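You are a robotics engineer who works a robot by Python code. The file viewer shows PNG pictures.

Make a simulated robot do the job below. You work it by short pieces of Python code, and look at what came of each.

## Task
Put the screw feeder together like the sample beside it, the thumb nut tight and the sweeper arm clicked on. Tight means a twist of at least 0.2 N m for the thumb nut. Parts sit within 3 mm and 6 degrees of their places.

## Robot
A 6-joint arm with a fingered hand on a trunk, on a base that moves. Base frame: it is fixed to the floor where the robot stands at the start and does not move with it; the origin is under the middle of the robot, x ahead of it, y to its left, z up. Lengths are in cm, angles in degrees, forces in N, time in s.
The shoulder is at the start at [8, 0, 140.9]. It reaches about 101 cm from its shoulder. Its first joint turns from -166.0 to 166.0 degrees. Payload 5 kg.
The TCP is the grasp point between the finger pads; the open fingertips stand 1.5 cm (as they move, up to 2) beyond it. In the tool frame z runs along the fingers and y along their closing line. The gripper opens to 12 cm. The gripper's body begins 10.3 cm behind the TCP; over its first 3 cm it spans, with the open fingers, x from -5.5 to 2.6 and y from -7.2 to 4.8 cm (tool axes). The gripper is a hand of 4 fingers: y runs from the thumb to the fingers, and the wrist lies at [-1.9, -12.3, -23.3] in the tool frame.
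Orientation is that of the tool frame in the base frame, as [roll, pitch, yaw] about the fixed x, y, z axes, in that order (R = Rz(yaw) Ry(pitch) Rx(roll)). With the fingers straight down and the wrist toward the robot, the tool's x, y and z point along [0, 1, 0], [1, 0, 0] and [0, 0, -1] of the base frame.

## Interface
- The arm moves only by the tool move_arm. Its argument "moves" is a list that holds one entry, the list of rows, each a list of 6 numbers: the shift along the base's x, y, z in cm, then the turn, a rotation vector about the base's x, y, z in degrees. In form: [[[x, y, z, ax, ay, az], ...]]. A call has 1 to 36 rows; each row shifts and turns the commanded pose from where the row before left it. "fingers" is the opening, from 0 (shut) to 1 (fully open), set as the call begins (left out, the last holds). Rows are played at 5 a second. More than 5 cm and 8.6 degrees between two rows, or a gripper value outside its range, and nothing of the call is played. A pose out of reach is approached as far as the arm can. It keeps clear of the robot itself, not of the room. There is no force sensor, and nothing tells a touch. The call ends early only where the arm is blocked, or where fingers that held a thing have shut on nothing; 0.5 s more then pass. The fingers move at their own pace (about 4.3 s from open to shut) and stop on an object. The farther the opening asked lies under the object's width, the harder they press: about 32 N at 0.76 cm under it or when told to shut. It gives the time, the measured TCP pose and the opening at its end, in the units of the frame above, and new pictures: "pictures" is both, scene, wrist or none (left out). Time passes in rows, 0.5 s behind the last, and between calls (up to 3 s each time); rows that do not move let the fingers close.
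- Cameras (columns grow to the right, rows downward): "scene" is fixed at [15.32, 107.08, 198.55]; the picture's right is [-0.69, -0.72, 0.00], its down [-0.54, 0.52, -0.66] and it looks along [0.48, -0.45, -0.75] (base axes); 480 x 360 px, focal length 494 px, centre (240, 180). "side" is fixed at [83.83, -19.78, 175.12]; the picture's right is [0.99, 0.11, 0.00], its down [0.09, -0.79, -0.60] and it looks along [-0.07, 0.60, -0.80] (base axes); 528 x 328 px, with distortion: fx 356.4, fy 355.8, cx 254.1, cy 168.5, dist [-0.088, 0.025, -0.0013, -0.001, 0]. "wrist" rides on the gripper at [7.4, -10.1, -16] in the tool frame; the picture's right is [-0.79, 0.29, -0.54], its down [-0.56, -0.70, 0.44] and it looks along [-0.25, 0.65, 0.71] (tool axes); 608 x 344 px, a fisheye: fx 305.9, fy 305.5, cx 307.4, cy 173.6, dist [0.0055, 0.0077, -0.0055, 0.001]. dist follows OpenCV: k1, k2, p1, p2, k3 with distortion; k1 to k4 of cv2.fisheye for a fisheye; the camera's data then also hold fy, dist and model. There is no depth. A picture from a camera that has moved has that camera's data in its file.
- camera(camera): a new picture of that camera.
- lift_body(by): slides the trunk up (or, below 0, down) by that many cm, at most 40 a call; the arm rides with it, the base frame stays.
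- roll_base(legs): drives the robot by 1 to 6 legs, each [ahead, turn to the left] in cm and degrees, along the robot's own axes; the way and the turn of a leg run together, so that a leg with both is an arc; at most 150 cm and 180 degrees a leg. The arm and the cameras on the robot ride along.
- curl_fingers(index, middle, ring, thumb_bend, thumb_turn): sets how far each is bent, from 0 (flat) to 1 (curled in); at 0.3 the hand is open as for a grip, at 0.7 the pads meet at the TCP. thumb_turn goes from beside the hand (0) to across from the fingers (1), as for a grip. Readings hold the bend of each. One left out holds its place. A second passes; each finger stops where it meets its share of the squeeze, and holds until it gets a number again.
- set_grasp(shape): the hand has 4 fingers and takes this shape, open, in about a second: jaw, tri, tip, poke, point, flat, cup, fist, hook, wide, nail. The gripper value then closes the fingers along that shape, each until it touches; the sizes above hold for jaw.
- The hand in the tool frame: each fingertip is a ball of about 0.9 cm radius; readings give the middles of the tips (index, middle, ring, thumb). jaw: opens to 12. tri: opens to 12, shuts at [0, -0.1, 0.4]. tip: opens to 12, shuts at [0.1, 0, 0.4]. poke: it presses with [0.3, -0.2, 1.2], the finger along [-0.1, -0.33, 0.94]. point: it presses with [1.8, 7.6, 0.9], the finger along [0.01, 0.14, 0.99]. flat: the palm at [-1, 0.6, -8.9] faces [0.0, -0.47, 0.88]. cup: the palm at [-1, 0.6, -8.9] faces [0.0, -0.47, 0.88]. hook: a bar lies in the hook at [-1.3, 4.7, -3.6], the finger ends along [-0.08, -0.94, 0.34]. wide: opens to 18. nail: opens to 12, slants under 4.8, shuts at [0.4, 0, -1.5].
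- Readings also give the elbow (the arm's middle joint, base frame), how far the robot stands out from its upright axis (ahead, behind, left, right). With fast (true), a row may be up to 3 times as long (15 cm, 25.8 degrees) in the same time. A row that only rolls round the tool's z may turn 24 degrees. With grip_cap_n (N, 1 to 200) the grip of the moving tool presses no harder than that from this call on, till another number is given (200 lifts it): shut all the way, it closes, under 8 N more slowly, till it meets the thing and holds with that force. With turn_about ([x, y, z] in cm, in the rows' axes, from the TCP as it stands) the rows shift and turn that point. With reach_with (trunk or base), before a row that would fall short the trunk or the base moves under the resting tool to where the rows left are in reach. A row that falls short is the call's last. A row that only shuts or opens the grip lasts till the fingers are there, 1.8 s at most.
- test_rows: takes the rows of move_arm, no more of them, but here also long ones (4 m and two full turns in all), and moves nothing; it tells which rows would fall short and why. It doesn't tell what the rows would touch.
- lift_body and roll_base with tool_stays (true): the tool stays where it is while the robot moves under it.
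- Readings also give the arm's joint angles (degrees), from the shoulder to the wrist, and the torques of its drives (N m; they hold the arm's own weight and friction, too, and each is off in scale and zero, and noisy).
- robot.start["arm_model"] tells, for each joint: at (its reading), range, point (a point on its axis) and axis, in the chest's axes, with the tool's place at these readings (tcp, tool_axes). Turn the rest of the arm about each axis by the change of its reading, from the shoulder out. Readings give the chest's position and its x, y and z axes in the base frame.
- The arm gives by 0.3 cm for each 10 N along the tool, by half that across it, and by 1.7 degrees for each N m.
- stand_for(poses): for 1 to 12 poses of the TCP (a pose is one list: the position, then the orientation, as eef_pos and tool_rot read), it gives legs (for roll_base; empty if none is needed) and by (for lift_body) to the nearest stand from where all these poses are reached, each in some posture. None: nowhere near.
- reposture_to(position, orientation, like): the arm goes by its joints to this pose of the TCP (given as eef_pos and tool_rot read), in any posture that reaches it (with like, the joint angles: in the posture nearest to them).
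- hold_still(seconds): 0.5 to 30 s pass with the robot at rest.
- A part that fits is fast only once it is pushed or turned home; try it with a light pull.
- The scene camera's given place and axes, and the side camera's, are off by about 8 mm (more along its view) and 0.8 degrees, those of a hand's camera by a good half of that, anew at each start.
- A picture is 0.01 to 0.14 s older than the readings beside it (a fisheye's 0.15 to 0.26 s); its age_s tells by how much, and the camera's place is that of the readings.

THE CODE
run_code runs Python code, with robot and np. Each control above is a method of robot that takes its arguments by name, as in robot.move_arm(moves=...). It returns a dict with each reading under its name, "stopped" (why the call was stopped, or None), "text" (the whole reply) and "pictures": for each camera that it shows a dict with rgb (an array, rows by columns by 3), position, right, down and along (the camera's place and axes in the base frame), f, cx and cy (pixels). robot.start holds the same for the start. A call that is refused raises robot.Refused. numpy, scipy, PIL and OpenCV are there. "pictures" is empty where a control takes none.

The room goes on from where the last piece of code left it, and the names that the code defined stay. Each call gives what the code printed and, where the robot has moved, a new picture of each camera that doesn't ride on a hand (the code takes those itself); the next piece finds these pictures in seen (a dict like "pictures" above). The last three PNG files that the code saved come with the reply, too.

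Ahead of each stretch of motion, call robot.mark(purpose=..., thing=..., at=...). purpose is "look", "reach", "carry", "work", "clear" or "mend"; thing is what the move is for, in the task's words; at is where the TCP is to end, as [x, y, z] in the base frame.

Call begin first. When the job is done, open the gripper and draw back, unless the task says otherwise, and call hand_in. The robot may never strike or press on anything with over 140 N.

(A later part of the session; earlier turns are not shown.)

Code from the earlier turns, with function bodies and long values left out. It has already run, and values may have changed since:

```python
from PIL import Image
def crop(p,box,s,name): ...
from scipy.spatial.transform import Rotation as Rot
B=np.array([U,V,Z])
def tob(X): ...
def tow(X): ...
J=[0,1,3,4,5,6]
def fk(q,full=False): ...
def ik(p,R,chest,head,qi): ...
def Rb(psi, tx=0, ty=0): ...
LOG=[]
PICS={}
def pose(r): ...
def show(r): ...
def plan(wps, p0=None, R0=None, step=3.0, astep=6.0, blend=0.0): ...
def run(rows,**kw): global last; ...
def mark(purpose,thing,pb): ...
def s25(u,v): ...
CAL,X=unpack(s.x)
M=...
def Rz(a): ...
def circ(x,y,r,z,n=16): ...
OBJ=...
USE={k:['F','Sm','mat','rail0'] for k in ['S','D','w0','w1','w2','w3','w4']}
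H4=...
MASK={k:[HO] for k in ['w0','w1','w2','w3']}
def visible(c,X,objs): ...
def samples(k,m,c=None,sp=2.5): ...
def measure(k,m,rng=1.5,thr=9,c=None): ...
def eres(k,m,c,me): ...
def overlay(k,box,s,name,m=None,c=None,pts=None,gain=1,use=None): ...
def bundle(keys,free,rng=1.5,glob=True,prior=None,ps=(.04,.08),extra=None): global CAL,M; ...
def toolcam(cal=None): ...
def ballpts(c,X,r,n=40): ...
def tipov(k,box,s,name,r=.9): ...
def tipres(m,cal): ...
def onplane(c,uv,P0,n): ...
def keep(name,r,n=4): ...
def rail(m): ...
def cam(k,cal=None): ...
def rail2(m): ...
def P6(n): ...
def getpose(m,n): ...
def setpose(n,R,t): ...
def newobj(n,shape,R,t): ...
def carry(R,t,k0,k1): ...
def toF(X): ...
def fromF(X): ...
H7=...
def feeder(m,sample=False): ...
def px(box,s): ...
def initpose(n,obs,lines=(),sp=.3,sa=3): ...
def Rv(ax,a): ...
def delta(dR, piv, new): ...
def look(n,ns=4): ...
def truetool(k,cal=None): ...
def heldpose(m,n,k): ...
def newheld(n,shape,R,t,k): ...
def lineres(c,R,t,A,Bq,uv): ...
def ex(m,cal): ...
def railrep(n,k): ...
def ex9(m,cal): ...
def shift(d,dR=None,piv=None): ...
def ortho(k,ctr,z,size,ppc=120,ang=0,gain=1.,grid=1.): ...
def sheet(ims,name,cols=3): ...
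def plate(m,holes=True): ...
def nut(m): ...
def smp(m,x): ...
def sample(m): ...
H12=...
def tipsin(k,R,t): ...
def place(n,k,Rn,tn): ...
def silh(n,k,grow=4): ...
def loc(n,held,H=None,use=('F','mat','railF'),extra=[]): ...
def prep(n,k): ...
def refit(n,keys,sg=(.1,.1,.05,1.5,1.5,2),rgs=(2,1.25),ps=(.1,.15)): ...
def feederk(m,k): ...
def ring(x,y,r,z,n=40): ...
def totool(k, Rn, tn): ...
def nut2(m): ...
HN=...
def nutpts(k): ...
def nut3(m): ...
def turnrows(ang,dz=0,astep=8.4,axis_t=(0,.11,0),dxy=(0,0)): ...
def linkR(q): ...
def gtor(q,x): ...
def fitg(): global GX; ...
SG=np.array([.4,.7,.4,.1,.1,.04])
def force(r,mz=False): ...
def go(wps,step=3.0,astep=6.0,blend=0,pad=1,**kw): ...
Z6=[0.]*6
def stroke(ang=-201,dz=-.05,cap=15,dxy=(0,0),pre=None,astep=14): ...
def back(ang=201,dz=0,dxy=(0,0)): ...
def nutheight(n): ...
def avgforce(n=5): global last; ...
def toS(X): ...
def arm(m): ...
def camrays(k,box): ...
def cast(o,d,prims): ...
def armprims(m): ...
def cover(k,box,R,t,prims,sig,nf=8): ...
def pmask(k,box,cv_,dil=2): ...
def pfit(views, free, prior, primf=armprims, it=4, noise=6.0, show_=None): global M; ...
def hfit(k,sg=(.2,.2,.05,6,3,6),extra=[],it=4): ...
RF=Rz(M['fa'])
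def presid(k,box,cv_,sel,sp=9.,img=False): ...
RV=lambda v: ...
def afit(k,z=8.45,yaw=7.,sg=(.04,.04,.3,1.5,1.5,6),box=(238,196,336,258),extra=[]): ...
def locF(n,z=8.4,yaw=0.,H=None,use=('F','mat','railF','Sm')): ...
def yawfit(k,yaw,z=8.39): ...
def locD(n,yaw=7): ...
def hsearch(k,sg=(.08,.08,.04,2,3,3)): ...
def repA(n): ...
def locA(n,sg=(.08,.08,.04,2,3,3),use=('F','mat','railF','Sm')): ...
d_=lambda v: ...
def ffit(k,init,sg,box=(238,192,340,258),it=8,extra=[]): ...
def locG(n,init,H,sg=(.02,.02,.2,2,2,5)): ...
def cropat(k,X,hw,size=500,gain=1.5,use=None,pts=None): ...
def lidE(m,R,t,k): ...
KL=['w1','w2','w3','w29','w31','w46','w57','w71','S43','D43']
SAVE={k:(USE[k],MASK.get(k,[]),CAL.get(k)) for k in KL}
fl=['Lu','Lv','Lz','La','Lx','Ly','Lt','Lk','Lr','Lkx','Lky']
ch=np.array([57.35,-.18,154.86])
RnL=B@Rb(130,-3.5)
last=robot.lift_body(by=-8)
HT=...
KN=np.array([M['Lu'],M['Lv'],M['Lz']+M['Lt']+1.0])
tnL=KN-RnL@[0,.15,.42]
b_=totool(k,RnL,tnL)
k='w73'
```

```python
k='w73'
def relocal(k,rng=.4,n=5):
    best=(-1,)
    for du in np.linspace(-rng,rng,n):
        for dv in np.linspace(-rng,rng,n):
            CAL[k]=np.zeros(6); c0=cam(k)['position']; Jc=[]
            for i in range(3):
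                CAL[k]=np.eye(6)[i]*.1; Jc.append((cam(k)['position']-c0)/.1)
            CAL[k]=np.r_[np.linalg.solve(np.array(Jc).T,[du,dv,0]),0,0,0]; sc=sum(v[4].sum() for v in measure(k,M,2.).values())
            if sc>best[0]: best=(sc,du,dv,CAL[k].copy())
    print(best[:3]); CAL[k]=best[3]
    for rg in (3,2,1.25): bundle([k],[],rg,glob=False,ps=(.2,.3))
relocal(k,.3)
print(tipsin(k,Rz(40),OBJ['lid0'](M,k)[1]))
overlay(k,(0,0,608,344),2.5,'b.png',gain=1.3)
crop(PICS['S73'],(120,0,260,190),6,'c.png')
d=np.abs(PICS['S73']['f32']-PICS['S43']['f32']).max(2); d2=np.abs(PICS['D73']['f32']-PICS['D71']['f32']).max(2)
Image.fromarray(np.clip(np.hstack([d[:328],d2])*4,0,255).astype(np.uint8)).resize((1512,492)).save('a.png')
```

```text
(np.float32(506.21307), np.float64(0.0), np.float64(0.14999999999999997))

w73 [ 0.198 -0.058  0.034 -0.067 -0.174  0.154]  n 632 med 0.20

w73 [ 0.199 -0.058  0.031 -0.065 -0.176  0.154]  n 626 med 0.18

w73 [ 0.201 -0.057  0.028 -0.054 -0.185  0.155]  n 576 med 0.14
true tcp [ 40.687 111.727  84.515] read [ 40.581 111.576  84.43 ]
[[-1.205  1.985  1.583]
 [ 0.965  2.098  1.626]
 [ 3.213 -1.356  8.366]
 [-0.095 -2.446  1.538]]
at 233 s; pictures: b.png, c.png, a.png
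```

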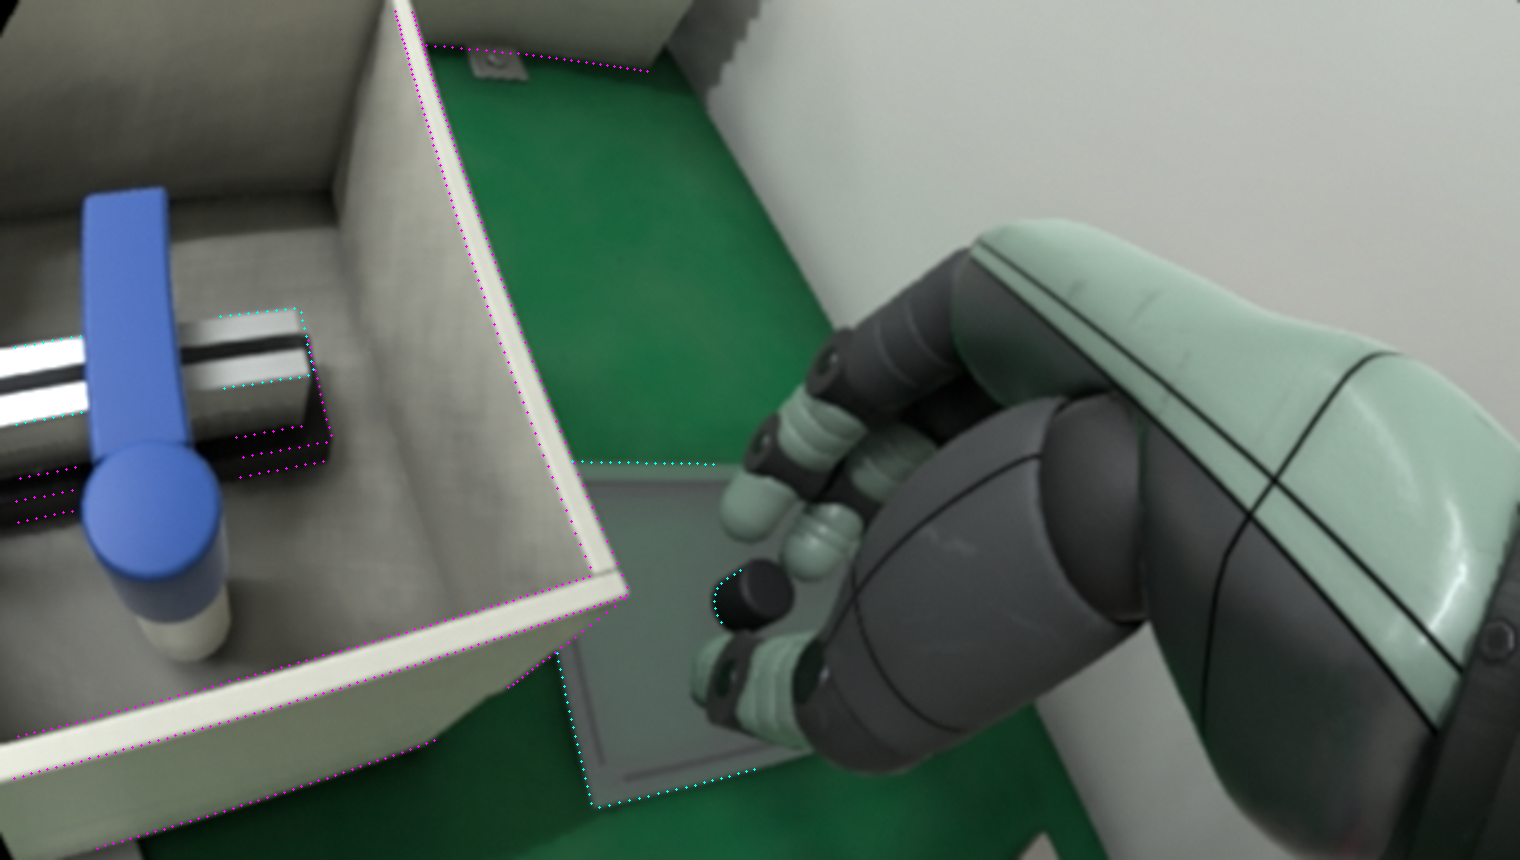

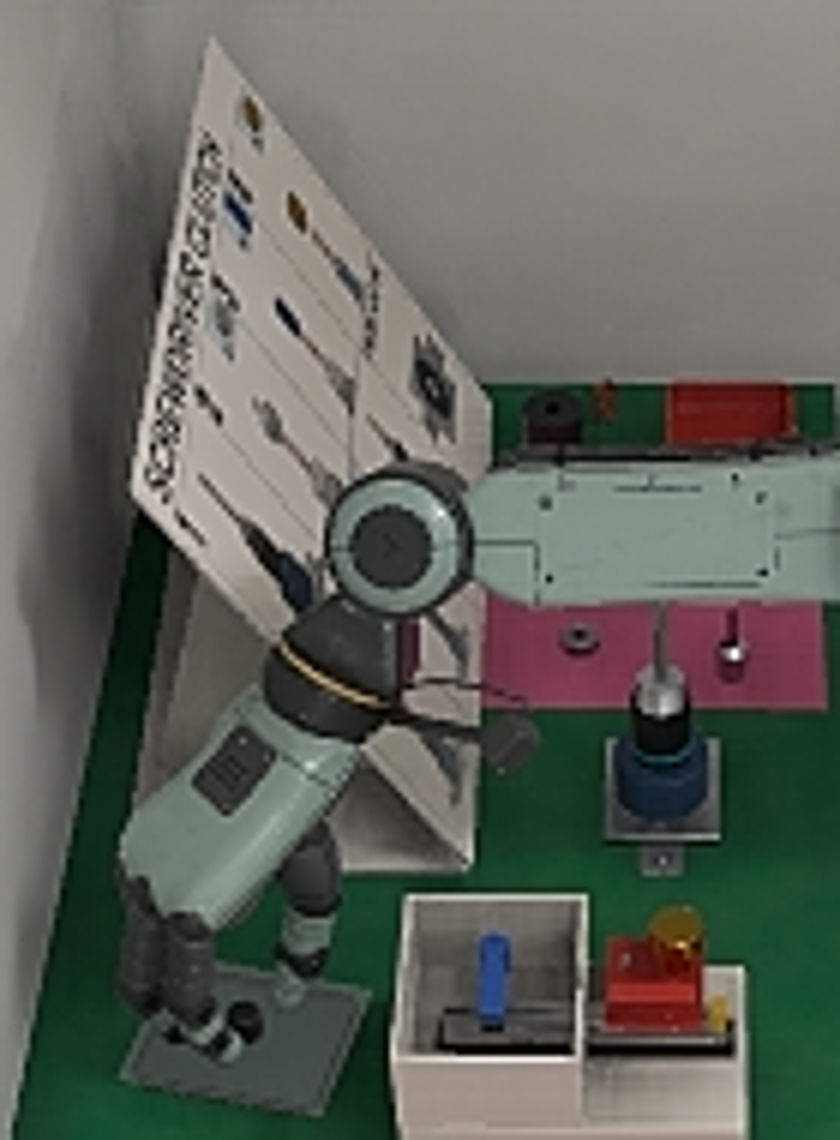

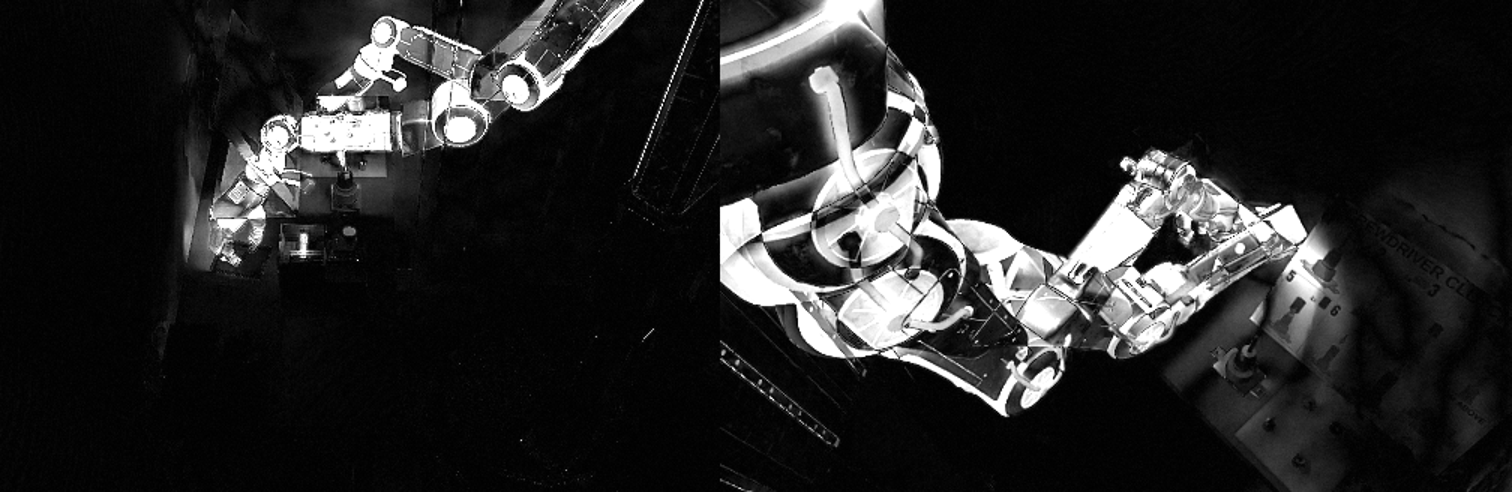

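```python
r=last; q=r['joint angles']; dd=np.array(r['joint torques'])[J]-gtor(q,GX); print('resid',dd,'sig',SG)
r2=PICS['w72']['r']; d2=np.array(r2['joint torques'])[J]-gtor(r2['joint angles'],GX); print('free',d2)
r3=LOG[-2]; print('free',np.array(r3['joint torques'])[J]-gtor(r3['joint angles'],GX))
p,Rt,pts_,axs=fk(q,True); chp=np.array(r['chest position']); print('joints',[np.round(tob(x+chp),1) for x in pts_])
for nm,o in (('tips',[0,0,1.3]),('thumb',[0,-2.3,1.3]),('index',[1.1,2.2,1.3]),('middle',[-1.1,2.2,1.3]),('knuckle',[-5,4,-10]),('palm',[-6,-5,-15]),('wrist',[-5,-12,-22]),('thumbbase',[0,-6,-8]),('cam',[7.4,-10,-15])):
    A=np.cross(axs,(p+Rt@o-pts_)/100); x=np.linalg.lstsq(A/SG[:,None],dd/SG,rcond=None)[0]; print(nm,np.round(tob(p+Rt@o+chp),1),tob(x),'chi2 %.1f'%(((A@x-dd)/SG)**2).sum())
crop(np.clip(PICS['w73']['f32']*2,0,255).astype(np.uint8),(255,160,375,310),8,'a.png')
crop(np.clip(PICS['S73']['f32']*1.7,0,255).astype(np.uint8),(135,130,190,190),16,'b.png')
```

```text
resid [ 0.154 -2.946 -1.792 -0.215  0.084 -0.108] sig [0.4  0.7  0.4  0.1  0.1  0.04]
free [-0.576  0.241 -0.256 -0.086  0.103 -0.049]
free [ 0.384 -0.134 -0.766 -0.042 -0.158 -0.028]
joints [array([ 47.5,  44.7, 157.4]), array([ 47.5,  44.7, 146.9]), array([ 48.7,  69.1, 114.1]), array([ 49.3,  79.6, 109.3]), array([ 50.5, 102.6, 107.2]), array([ 47.6, 106. , 101.8])]
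tips [ 40.1 111.6  83.3] [-0.75   1.907 -5.276] chi2 5.4
thumb [ 41.6 109.9  83.2] [-0.605  1.669 -5.448] chi2 3.3
index [ 37.9 112.6  83.4] [-0.912  1.791 -4.813] chi2 8.0
middle [ 39.5 114.   83.4] [-0.82   2.347 -5.263] chi2 8.2
knuckle [ 41.8 117.5  94.8] [-0.648  1.476 -2.845] chi2 31.5
palm [ 48.5 111.1  99.3] [-0.27   7.646 -7.163] chi2 23.0
wrist [ 52.6 104.8 105.9] [ 0.632  5.651 -5.922] chi2 27.8
thumbbase [ 44.4 106.7  92.2] [-0.2    1.622 -5.686] chi2 1.6
cam [41.6 98.6 99. ] [-1.    -0.641 -3.467] chi2 9.2
at 233 s; pictures: a.png, b.png
```

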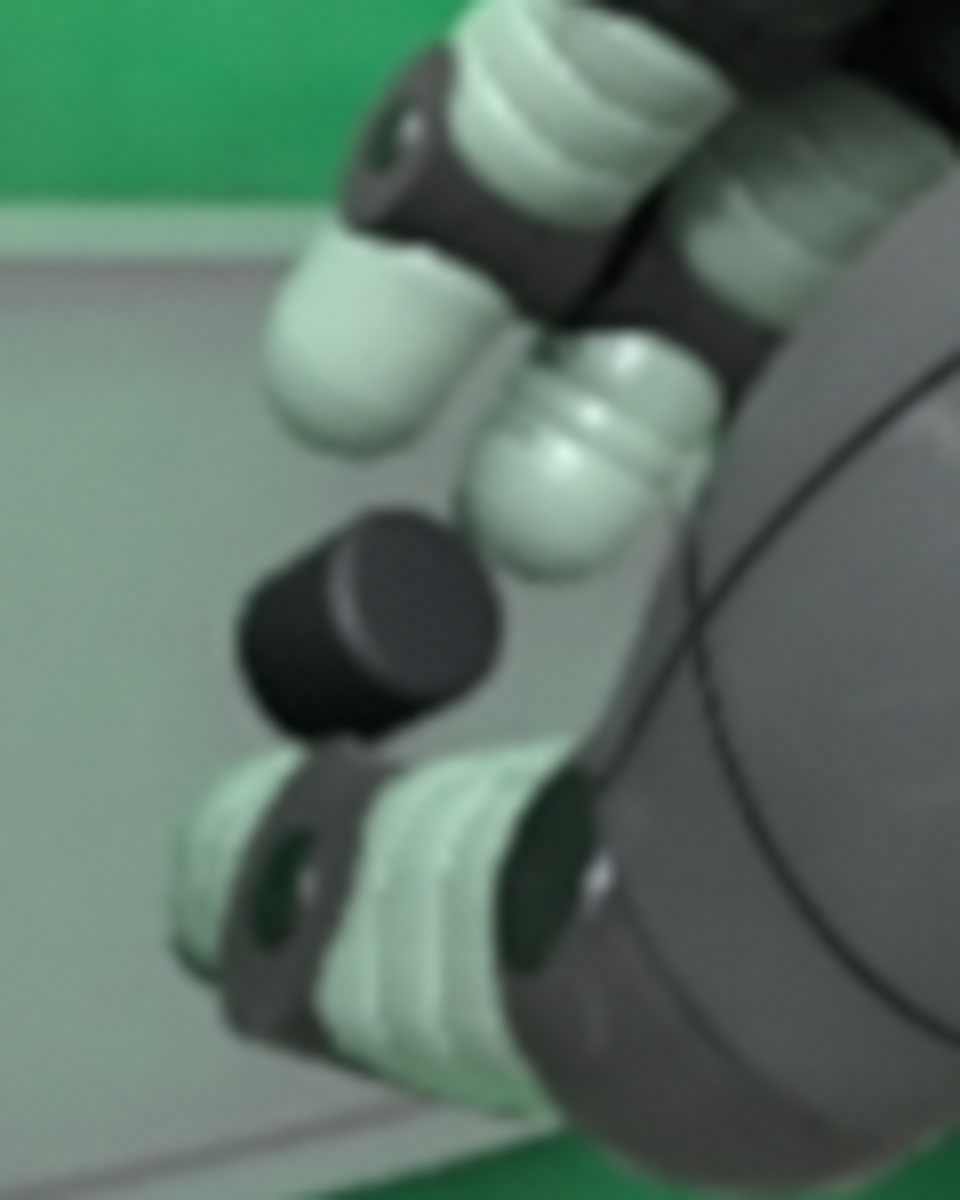

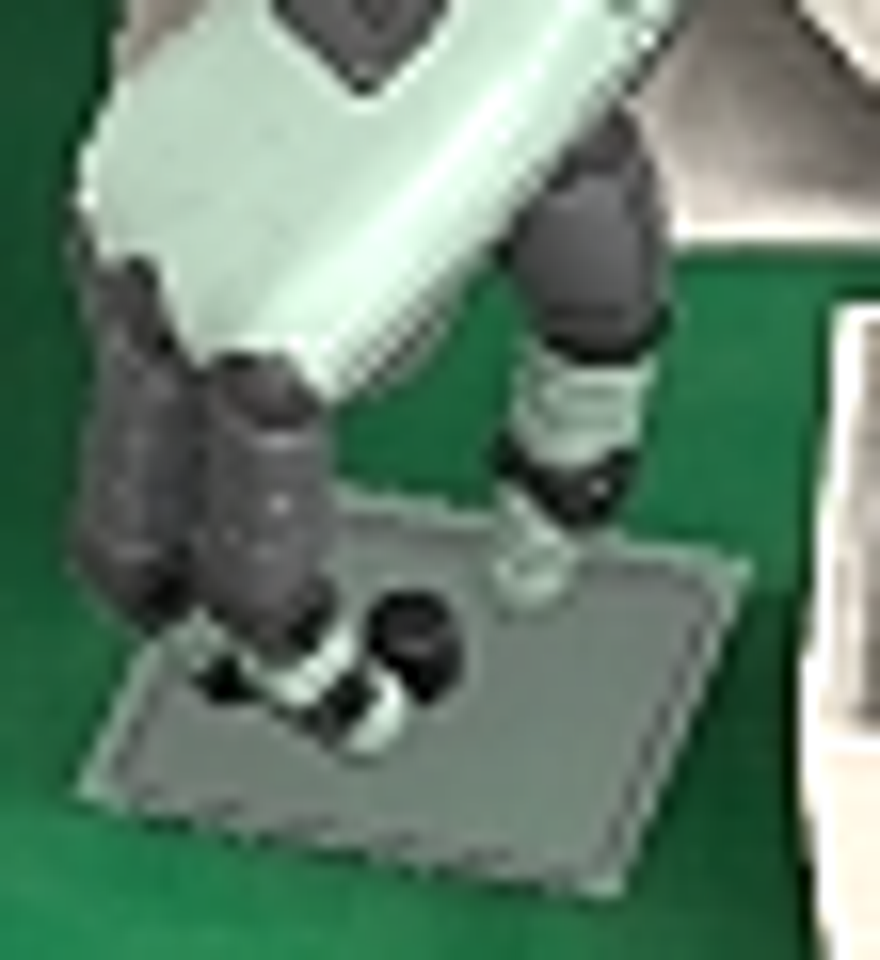

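```python
run([d_([0,0,.17])]); print(force(last,True))
run([Z6,Z6,Z6],fingers=0,grip_cap_n=10); print(force(last,True))
look(74); k='w74'; MASK[k]=[HT,H12,silh('af_',k,4)]; USE[k]=['F','mat','Sm','railF']
relocal(k,.3)
print(tipsin(k,Rz(40),OBJ['lid0'](M,k)[1]))
MASK[k]=[HT]; overlay(k,(200,130,400,344),5,'b.png',gain=1.7,use=['F','lid0'])
overlay('S74',(130,135,190,195),16,'c.png',gain=1.5,use=['lid0'])
```

```text
t 233.2 tcp_b [ 40.567 111.59   84.44 ] psi 130.19 z [-0.037  0.042 -0.998] w 2.75 stop None
   q [-43.5, 31.2, 0.0, 53.6, 31.8, -57.7, -54.2] tq [-2.11, 31.58, -1.83, 9.36, 0.84, 0.64, 0.1] chest [57.22, -0.19, 146.89]
   tips [[1.09, 2.21, 0.5], [-1.08, 2.32, 0.45], [-3.28, -0.77, -6.48], [-0.01, -2.22, 0.3]] [0.61, 0.61, 0.95, 0.6, 1.0]
[ 0.11 -0.1  -1.2  -0.07  0.05]
t 235.9 tcp_b [ 40.567 111.59   84.42 ] psi 130.19 z [-0.037  0.042 -0.998] w 0.76 stop None
   q [-43.5, 31.2, 0.0, 53.5, 31.9, -57.6, -54.3] tq [-2.34, 31.15, -1.15, 8.73, 0.73, 0.49, 0.06] chest [57.21, -0.2, 146.9]
   tips [[1.11, 1.2, 0.47], [-1.1, 1.28, 0.53], [-3.32, -0.49, -7.69], [0.01, -1.52, 0.26]] [0.68, 0.67, 1.0, 0.67, 1.0]
[-0.04 -0.22 -2.31 -0.02  0.05]
he [  7.098 -10.084 -16.076] [  34.77   -48.117 -140.706]
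(np.float32(524.00226), np.float64(0.0), np.float64(0.14999999999999997))

w74 [ 0.127 -0.033  0.087 -0.094 -0.121  0.111]  n 549 med 0.22

w74 [ 0.13  -0.034  0.087 -0.1   -0.14   0.114]  n 544 med 0.21

w74 [ 0.131 -0.038  0.088 -0.128 -0.154  0.129]  n 495 med 0.16
true tcp [ 40.673 111.73   84.413] read [ 40.567 111.59   84.42 ]
[[-1.231  0.987  1.455]
 [ 0.979  1.074  1.389]
 [ 3.243 -1.128  9.491]
 [-0.126 -1.738  1.514]]
at 236 s; pictures: scene, side, b.png, c.png
```

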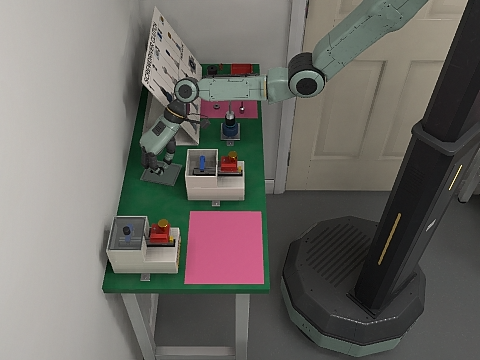

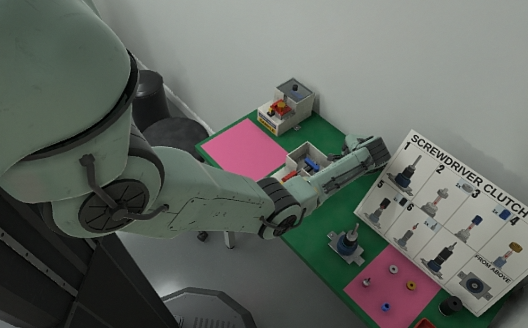

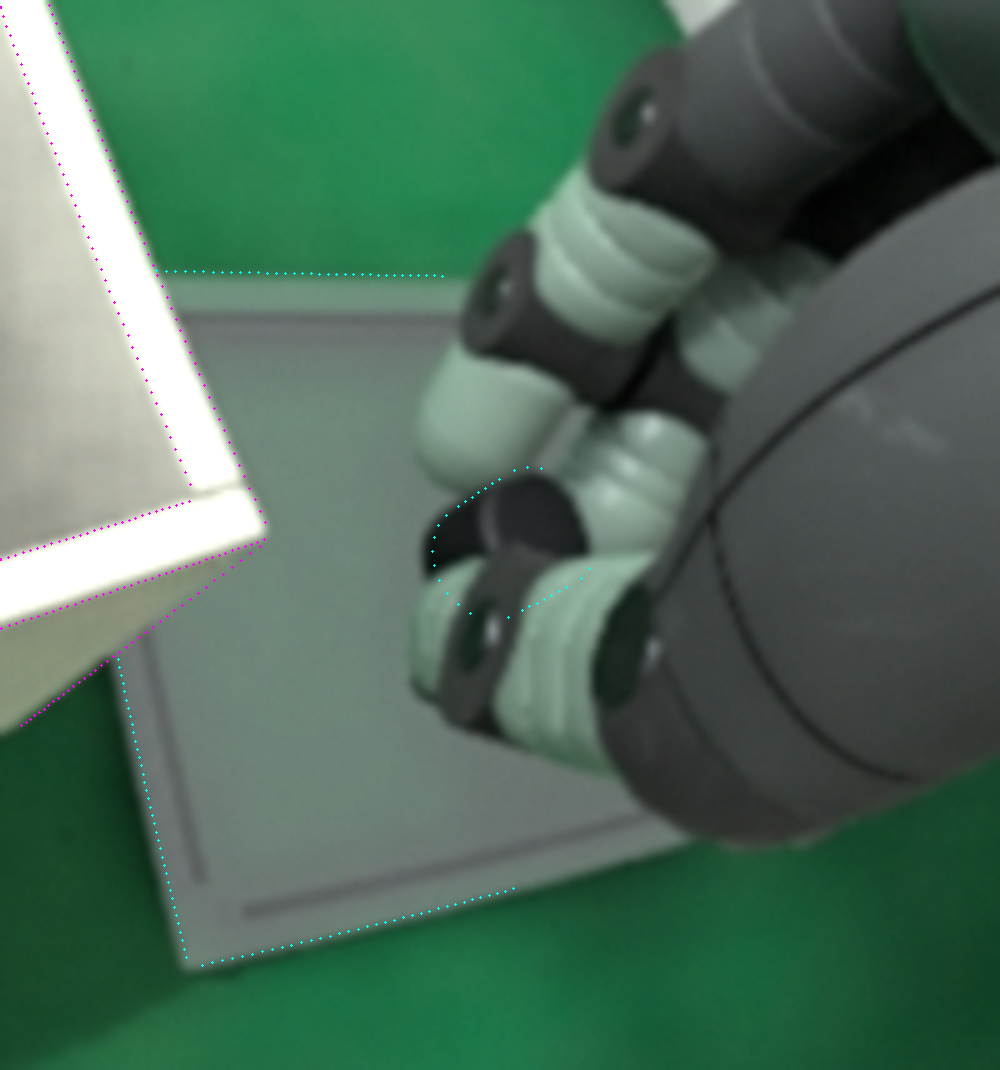

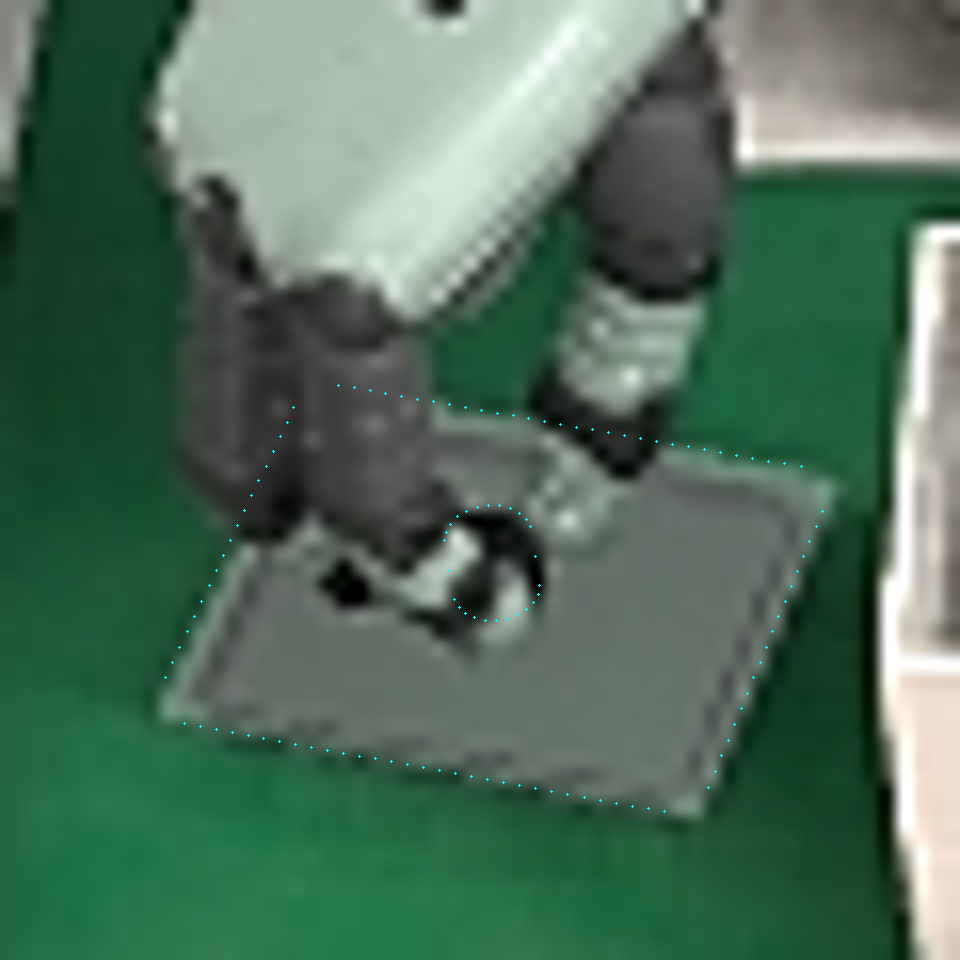

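```python
g5=px((200,130,400,344),5)
HL=np.array([g5(*p) for p in [(1000,790),(800,865),(680,850),(600,790),(450,745),(398,695),(398,600),(425,565),(500,535),(570,535),(575,490),(545,455),(490,478),(455,500),(415,480),(400,420),(450,320),(500,220),(640,40),(690,0)]]+[(400,82),(440,86),(560,132),(608,172),(608,344),(512,344),(456,262)])
k='w74'; R_,t_=OBJ['lid0'](M,k)[:2]; newheld('lh_',arm,R_,t_+[.03,-.12,0],k)
OBJ['lh_']=lambda m,k: lidE(m,*heldpose(m,'lh_',k),k)
MASK[k]=[HL,silh('af_',k,4)]; USE[k]=['F','Sm','railF','lh_']
refit('lh_',[k],sg=(.15,.15,.04,.5,.5,2),ps=(.2,.3))
LC=np.array([0,4.0,0]); R_,t_=heldpose(M,'lh_',k); print(np.degrees(Rot.from_matrix(R_).as_rotvec()),t_)
tgt=place('lh_',k,RF,fromF(LC+[0,0,12.7])); mark('carry','lid',tgt[0]-[0,0,1.7])
wps=[place('lh_',k,Rz(77),t_+[0,0,2.]),place('lh_',k,Rz(42),t_+[-.5,-.5,11.8]),place('lh_',k,Rz(30),t_+[-1.5,-3,13.6]),place('lh_',k,Rz(3),fromF(LC+[.5,1.2,13.9])),tgt]
rows=plan(wps,step=1.8,astep=5.5,blend=2)+[Z6,Z6]
# clearance of the lid's outline from the hopper along the way
p_,Rr=pose(last); Rrel=(B@Rr).T@R_; trel=(B@Rr).T@(t_-tob(p_)); out=np.array([[x,y,-.6] for x in np.linspace(-5.5,5.5,12) for y in np.linspace(-4.5,4.5,10)]); cl=[]
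for r_ in rows:
    p_=p_+r_[:3]; Rr=RV(r_[3:])@Rr; X=np.array([toF(x) for x in out@(B@Rr@Rrel).T+tob(p_)+B@Rr@trel])
    cl.append(np.linalg.norm(np.maximum(0,np.c_[np.abs(X[:,0])-5.5,X[:,1]-8.55,X[:,2]-11]),axis=1).min())
print(len(rows),np.round(cl,1))
```

```text
lh_x=0.086(0.026) lh_y=0.036(0.019) lh_z=-1.868(0.034) lh_a=-3.198(0.467) lh_b=-0.374(0.448) lh_c=36.928(0.288)
w74 [ 0.13  -0.034  0.088 -0.101 -0.141  0.115]  n 636 med 0.18
lh_x=0.087(0.026) lh_y=0.036(0.019) lh_z=-1.869(0.034) lh_a=-3.185(0.466) lh_b=-0.367(0.437) lh_c=36.925(0.285)
w74 [ 0.131 -0.038  0.088 -0.129 -0.155  0.129]  n 588 med 0.14
[-0.133 -0.093 77.026] [ 40.645 111.884  82.547]
20 [3.  3.  2.8 2.3 1.8 1.5 1.3 1.1 1.2 1.8 2.3 2.5 2.5 2.4 2.3 2.  1.6 1.1 1.1 1.1]
at 236 s; pictures: none, as the robot has not moved
```

```python
wps=[place('lh_',k,Rz(77),t_+[0,0,2.]),place('lh_',k,Rz(42),t_+[-.3,0,12.]),place('lh_',k,Rz(30),t_+[-1.3,-2.5,13.8]),place('lh_',k,Rz(3),fromF(LC+[.5,1.2,13.9])),tgt]
go(wps,step=1.7,astep=5.5,blend=2,pad=2)
look(75); k='w75'; MASK[k]=[HL]; USE[k]=['F','mat','Sm','railF','plF','lh_']
overlay(k,(0,0,608,344),2.5,'a.png',gain=1.3)
overlay('S75',(170,120,250,205),12,'b.png',gain=1.3,use=['lh_'])
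overlay('D75',(270,125,345,195),14,'c.png',gain=1.3,use=['lh_'])
```

```text
every row is in reach
t 240.2 tcp_b [35.206 98.659 96.47 ] psi 53.21 z [ 0.039  0.049 -0.998] w 0.85 stop None
   q [-71.3, 13.7, 0.0, 101.3, -34.8, -92.2, 52.6] tq [-1.6, 24.62, -1.46, 9.76, -0.78, 0.82, -0.02] chest [57.25, -0.16, 146.9]
   tips [[1.15, 1.06, 0.33], [-1.1, 1.28, 0.53], [-3.32, -0.49, -7.69], [0.01, -1.52, 0.26]] [0.69, 0.68, 1.0, 0.67, 1.0]
   force [ 0.12 -0.19 -0.74  0.08  0.05]
he [  7.454  -9.956 -16.08 ] [  34.75   -47.967 -140.511]
at 240 s; pictures: scene, side, a.png, b.png, c.png
```

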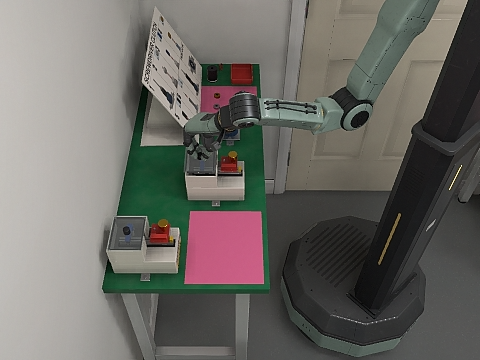

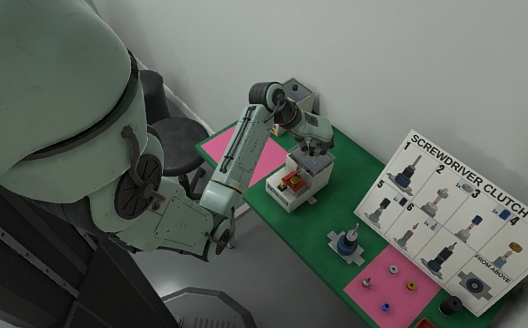

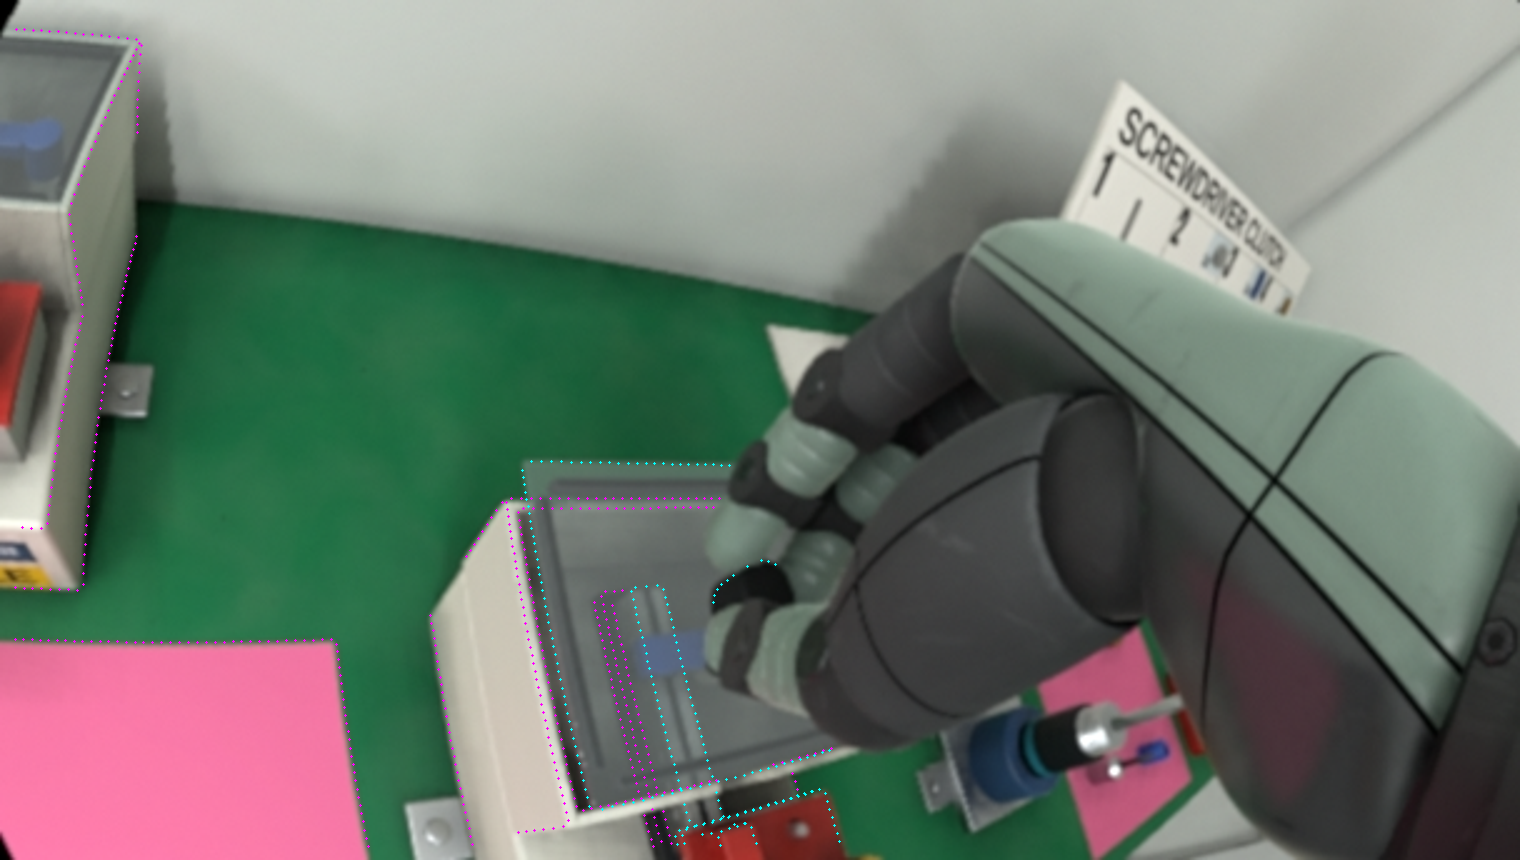

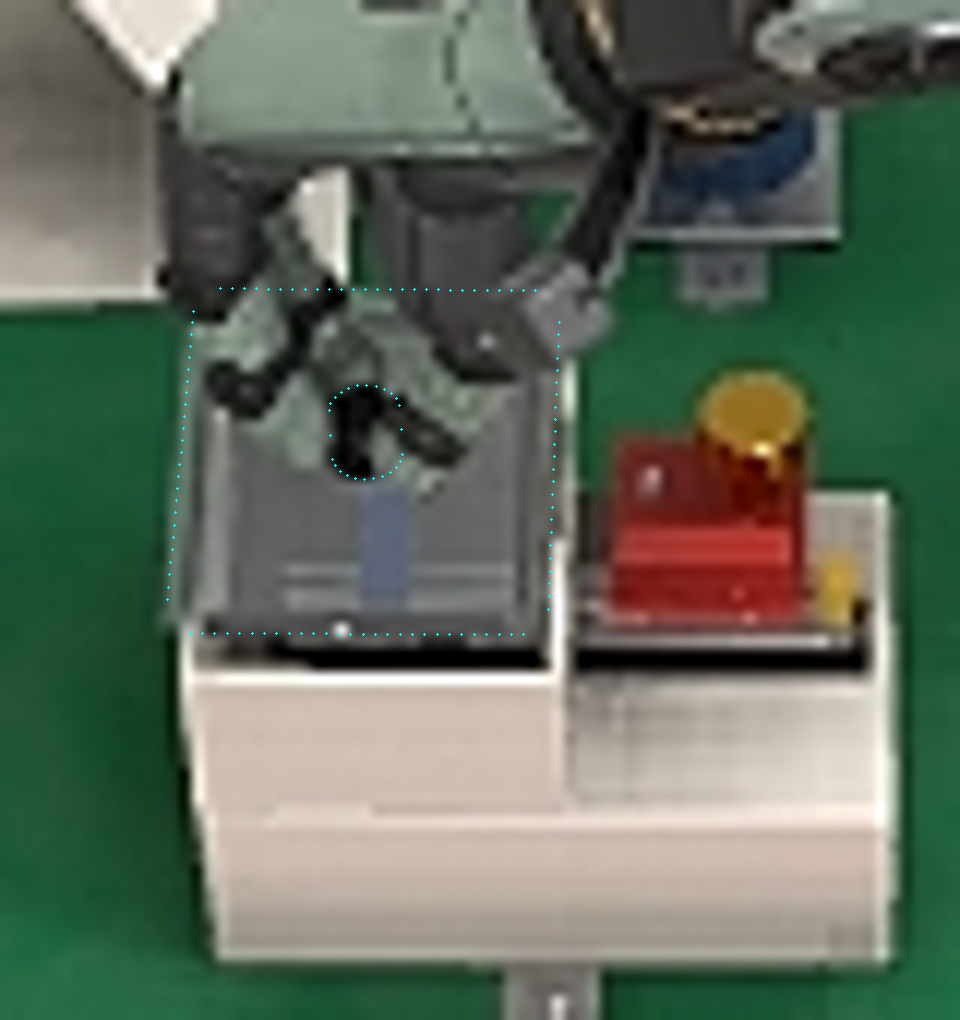

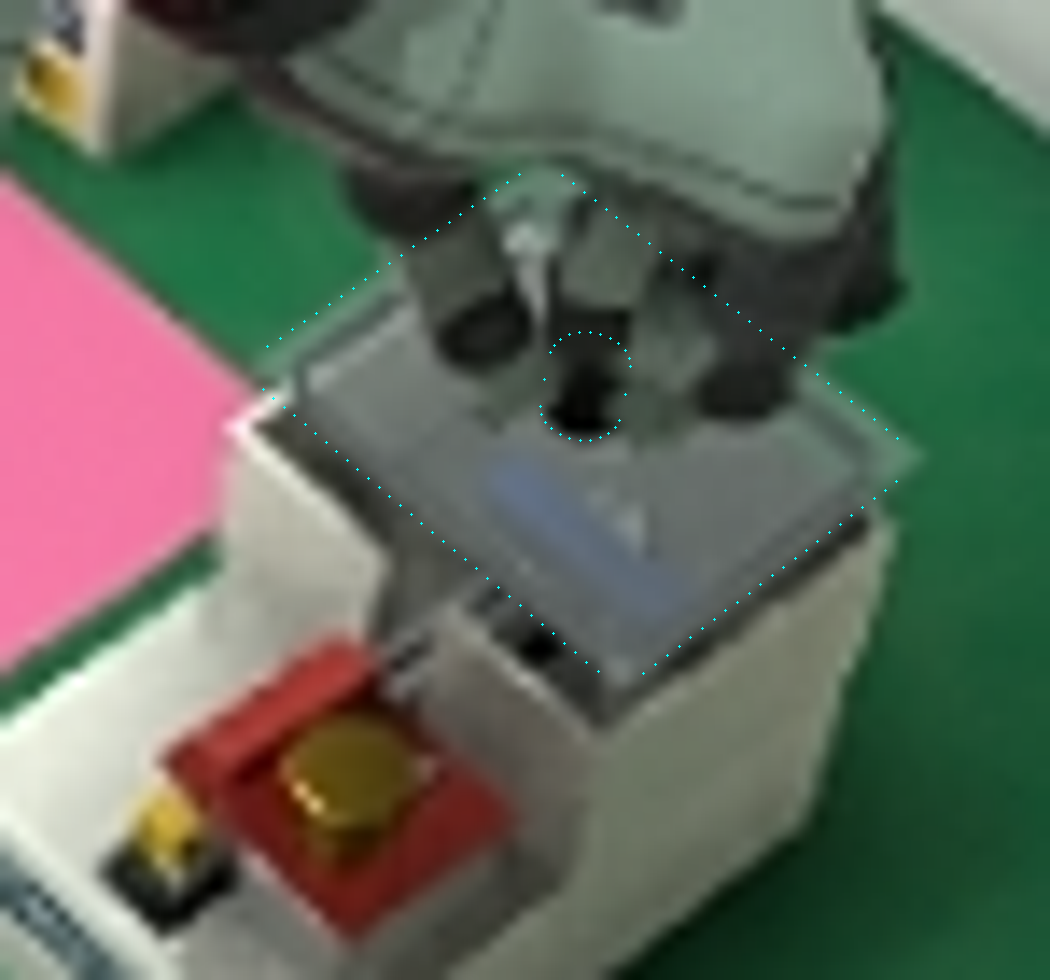

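```python
def locL(n,lk=True,fit=True):
    if lk: look(n)
    k='w%d'%n; MASK[k]=[HL,silh('af_',k,3)]; USE[k]=['F','mat','Sm','railF','plF']
    for rg in (3,2,1.25): bundle([k],[],rg,glob=False,ps=(.15,.3))
    R_,t_=heldpose(M,'lh_',k); print('as held',np.degrees(Rot.from_matrix(R_).as_rotvec()),toF(t_),'tcp',truetool(k)[1])
    USE[k]=['F','mat','Sm','railF','plF','lh_']
    if fit:
        refit('lh_',[k],sg=(.06,.06,.04,1,1,1.5),ps=(.15,.3),rgs=(1.5,1.25)); R_,t_=heldpose(M,'lh_',k); print('refit',np.degrees(Rot.from_matrix(R_).as_rotvec()),toF(t_))
    overlay(k,(180,165,360,344),6,'a.png',gain=1.2,use=['F','lh_'])
    overlay(k,(180,165,360,344),6,'b.png',gain=1.2,use=[])
    overlay('D%d'%n,(270,125,345,195),14,'c.png',gain=1.3,use=['lh_'])
locL(75,False)
```

```text
w75 [0.03  0.012 0.064 0.157 0.002 0.069]  n 473 med 0.15

w75 [ 0.028 -0.014  0.06   0.109  0.012  0.05 ]  n 464 med 0.12

w75 [ 0.027 -0.017  0.06   0.107  0.013  0.044]  n 442 med 0.11
as held [ 0.152 -0.645  0.179] [ 0.021  4.292 12.636] tcp [35.272 98.724 96.479]
lh_x=0.076(0.023) lh_y=0.028(0.021) lh_z=-1.852(0.034) lh_a=-2.872(0.633) lh_b=0.318(0.550) lh_c=36.917(0.221)
w75 [ 0.027 -0.017  0.059  0.104  0.014  0.047]  n 568 med 0.12
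lh_x=0.078(0.023) lh_y=0.028(0.021) lh_z=-1.853(0.033) lh_a=-2.849(0.633) lh_b=0.313(0.549) lh_c=36.903(0.220)
w75 [ 0.027 -0.017  0.06   0.106  0.014  0.044]  n 554 med 0.11
refit [ 0.829 -0.302  0.16 ] [ 0.009  4.29  12.652]
at 240 s; pictures: a.png, b.png, c.png
```

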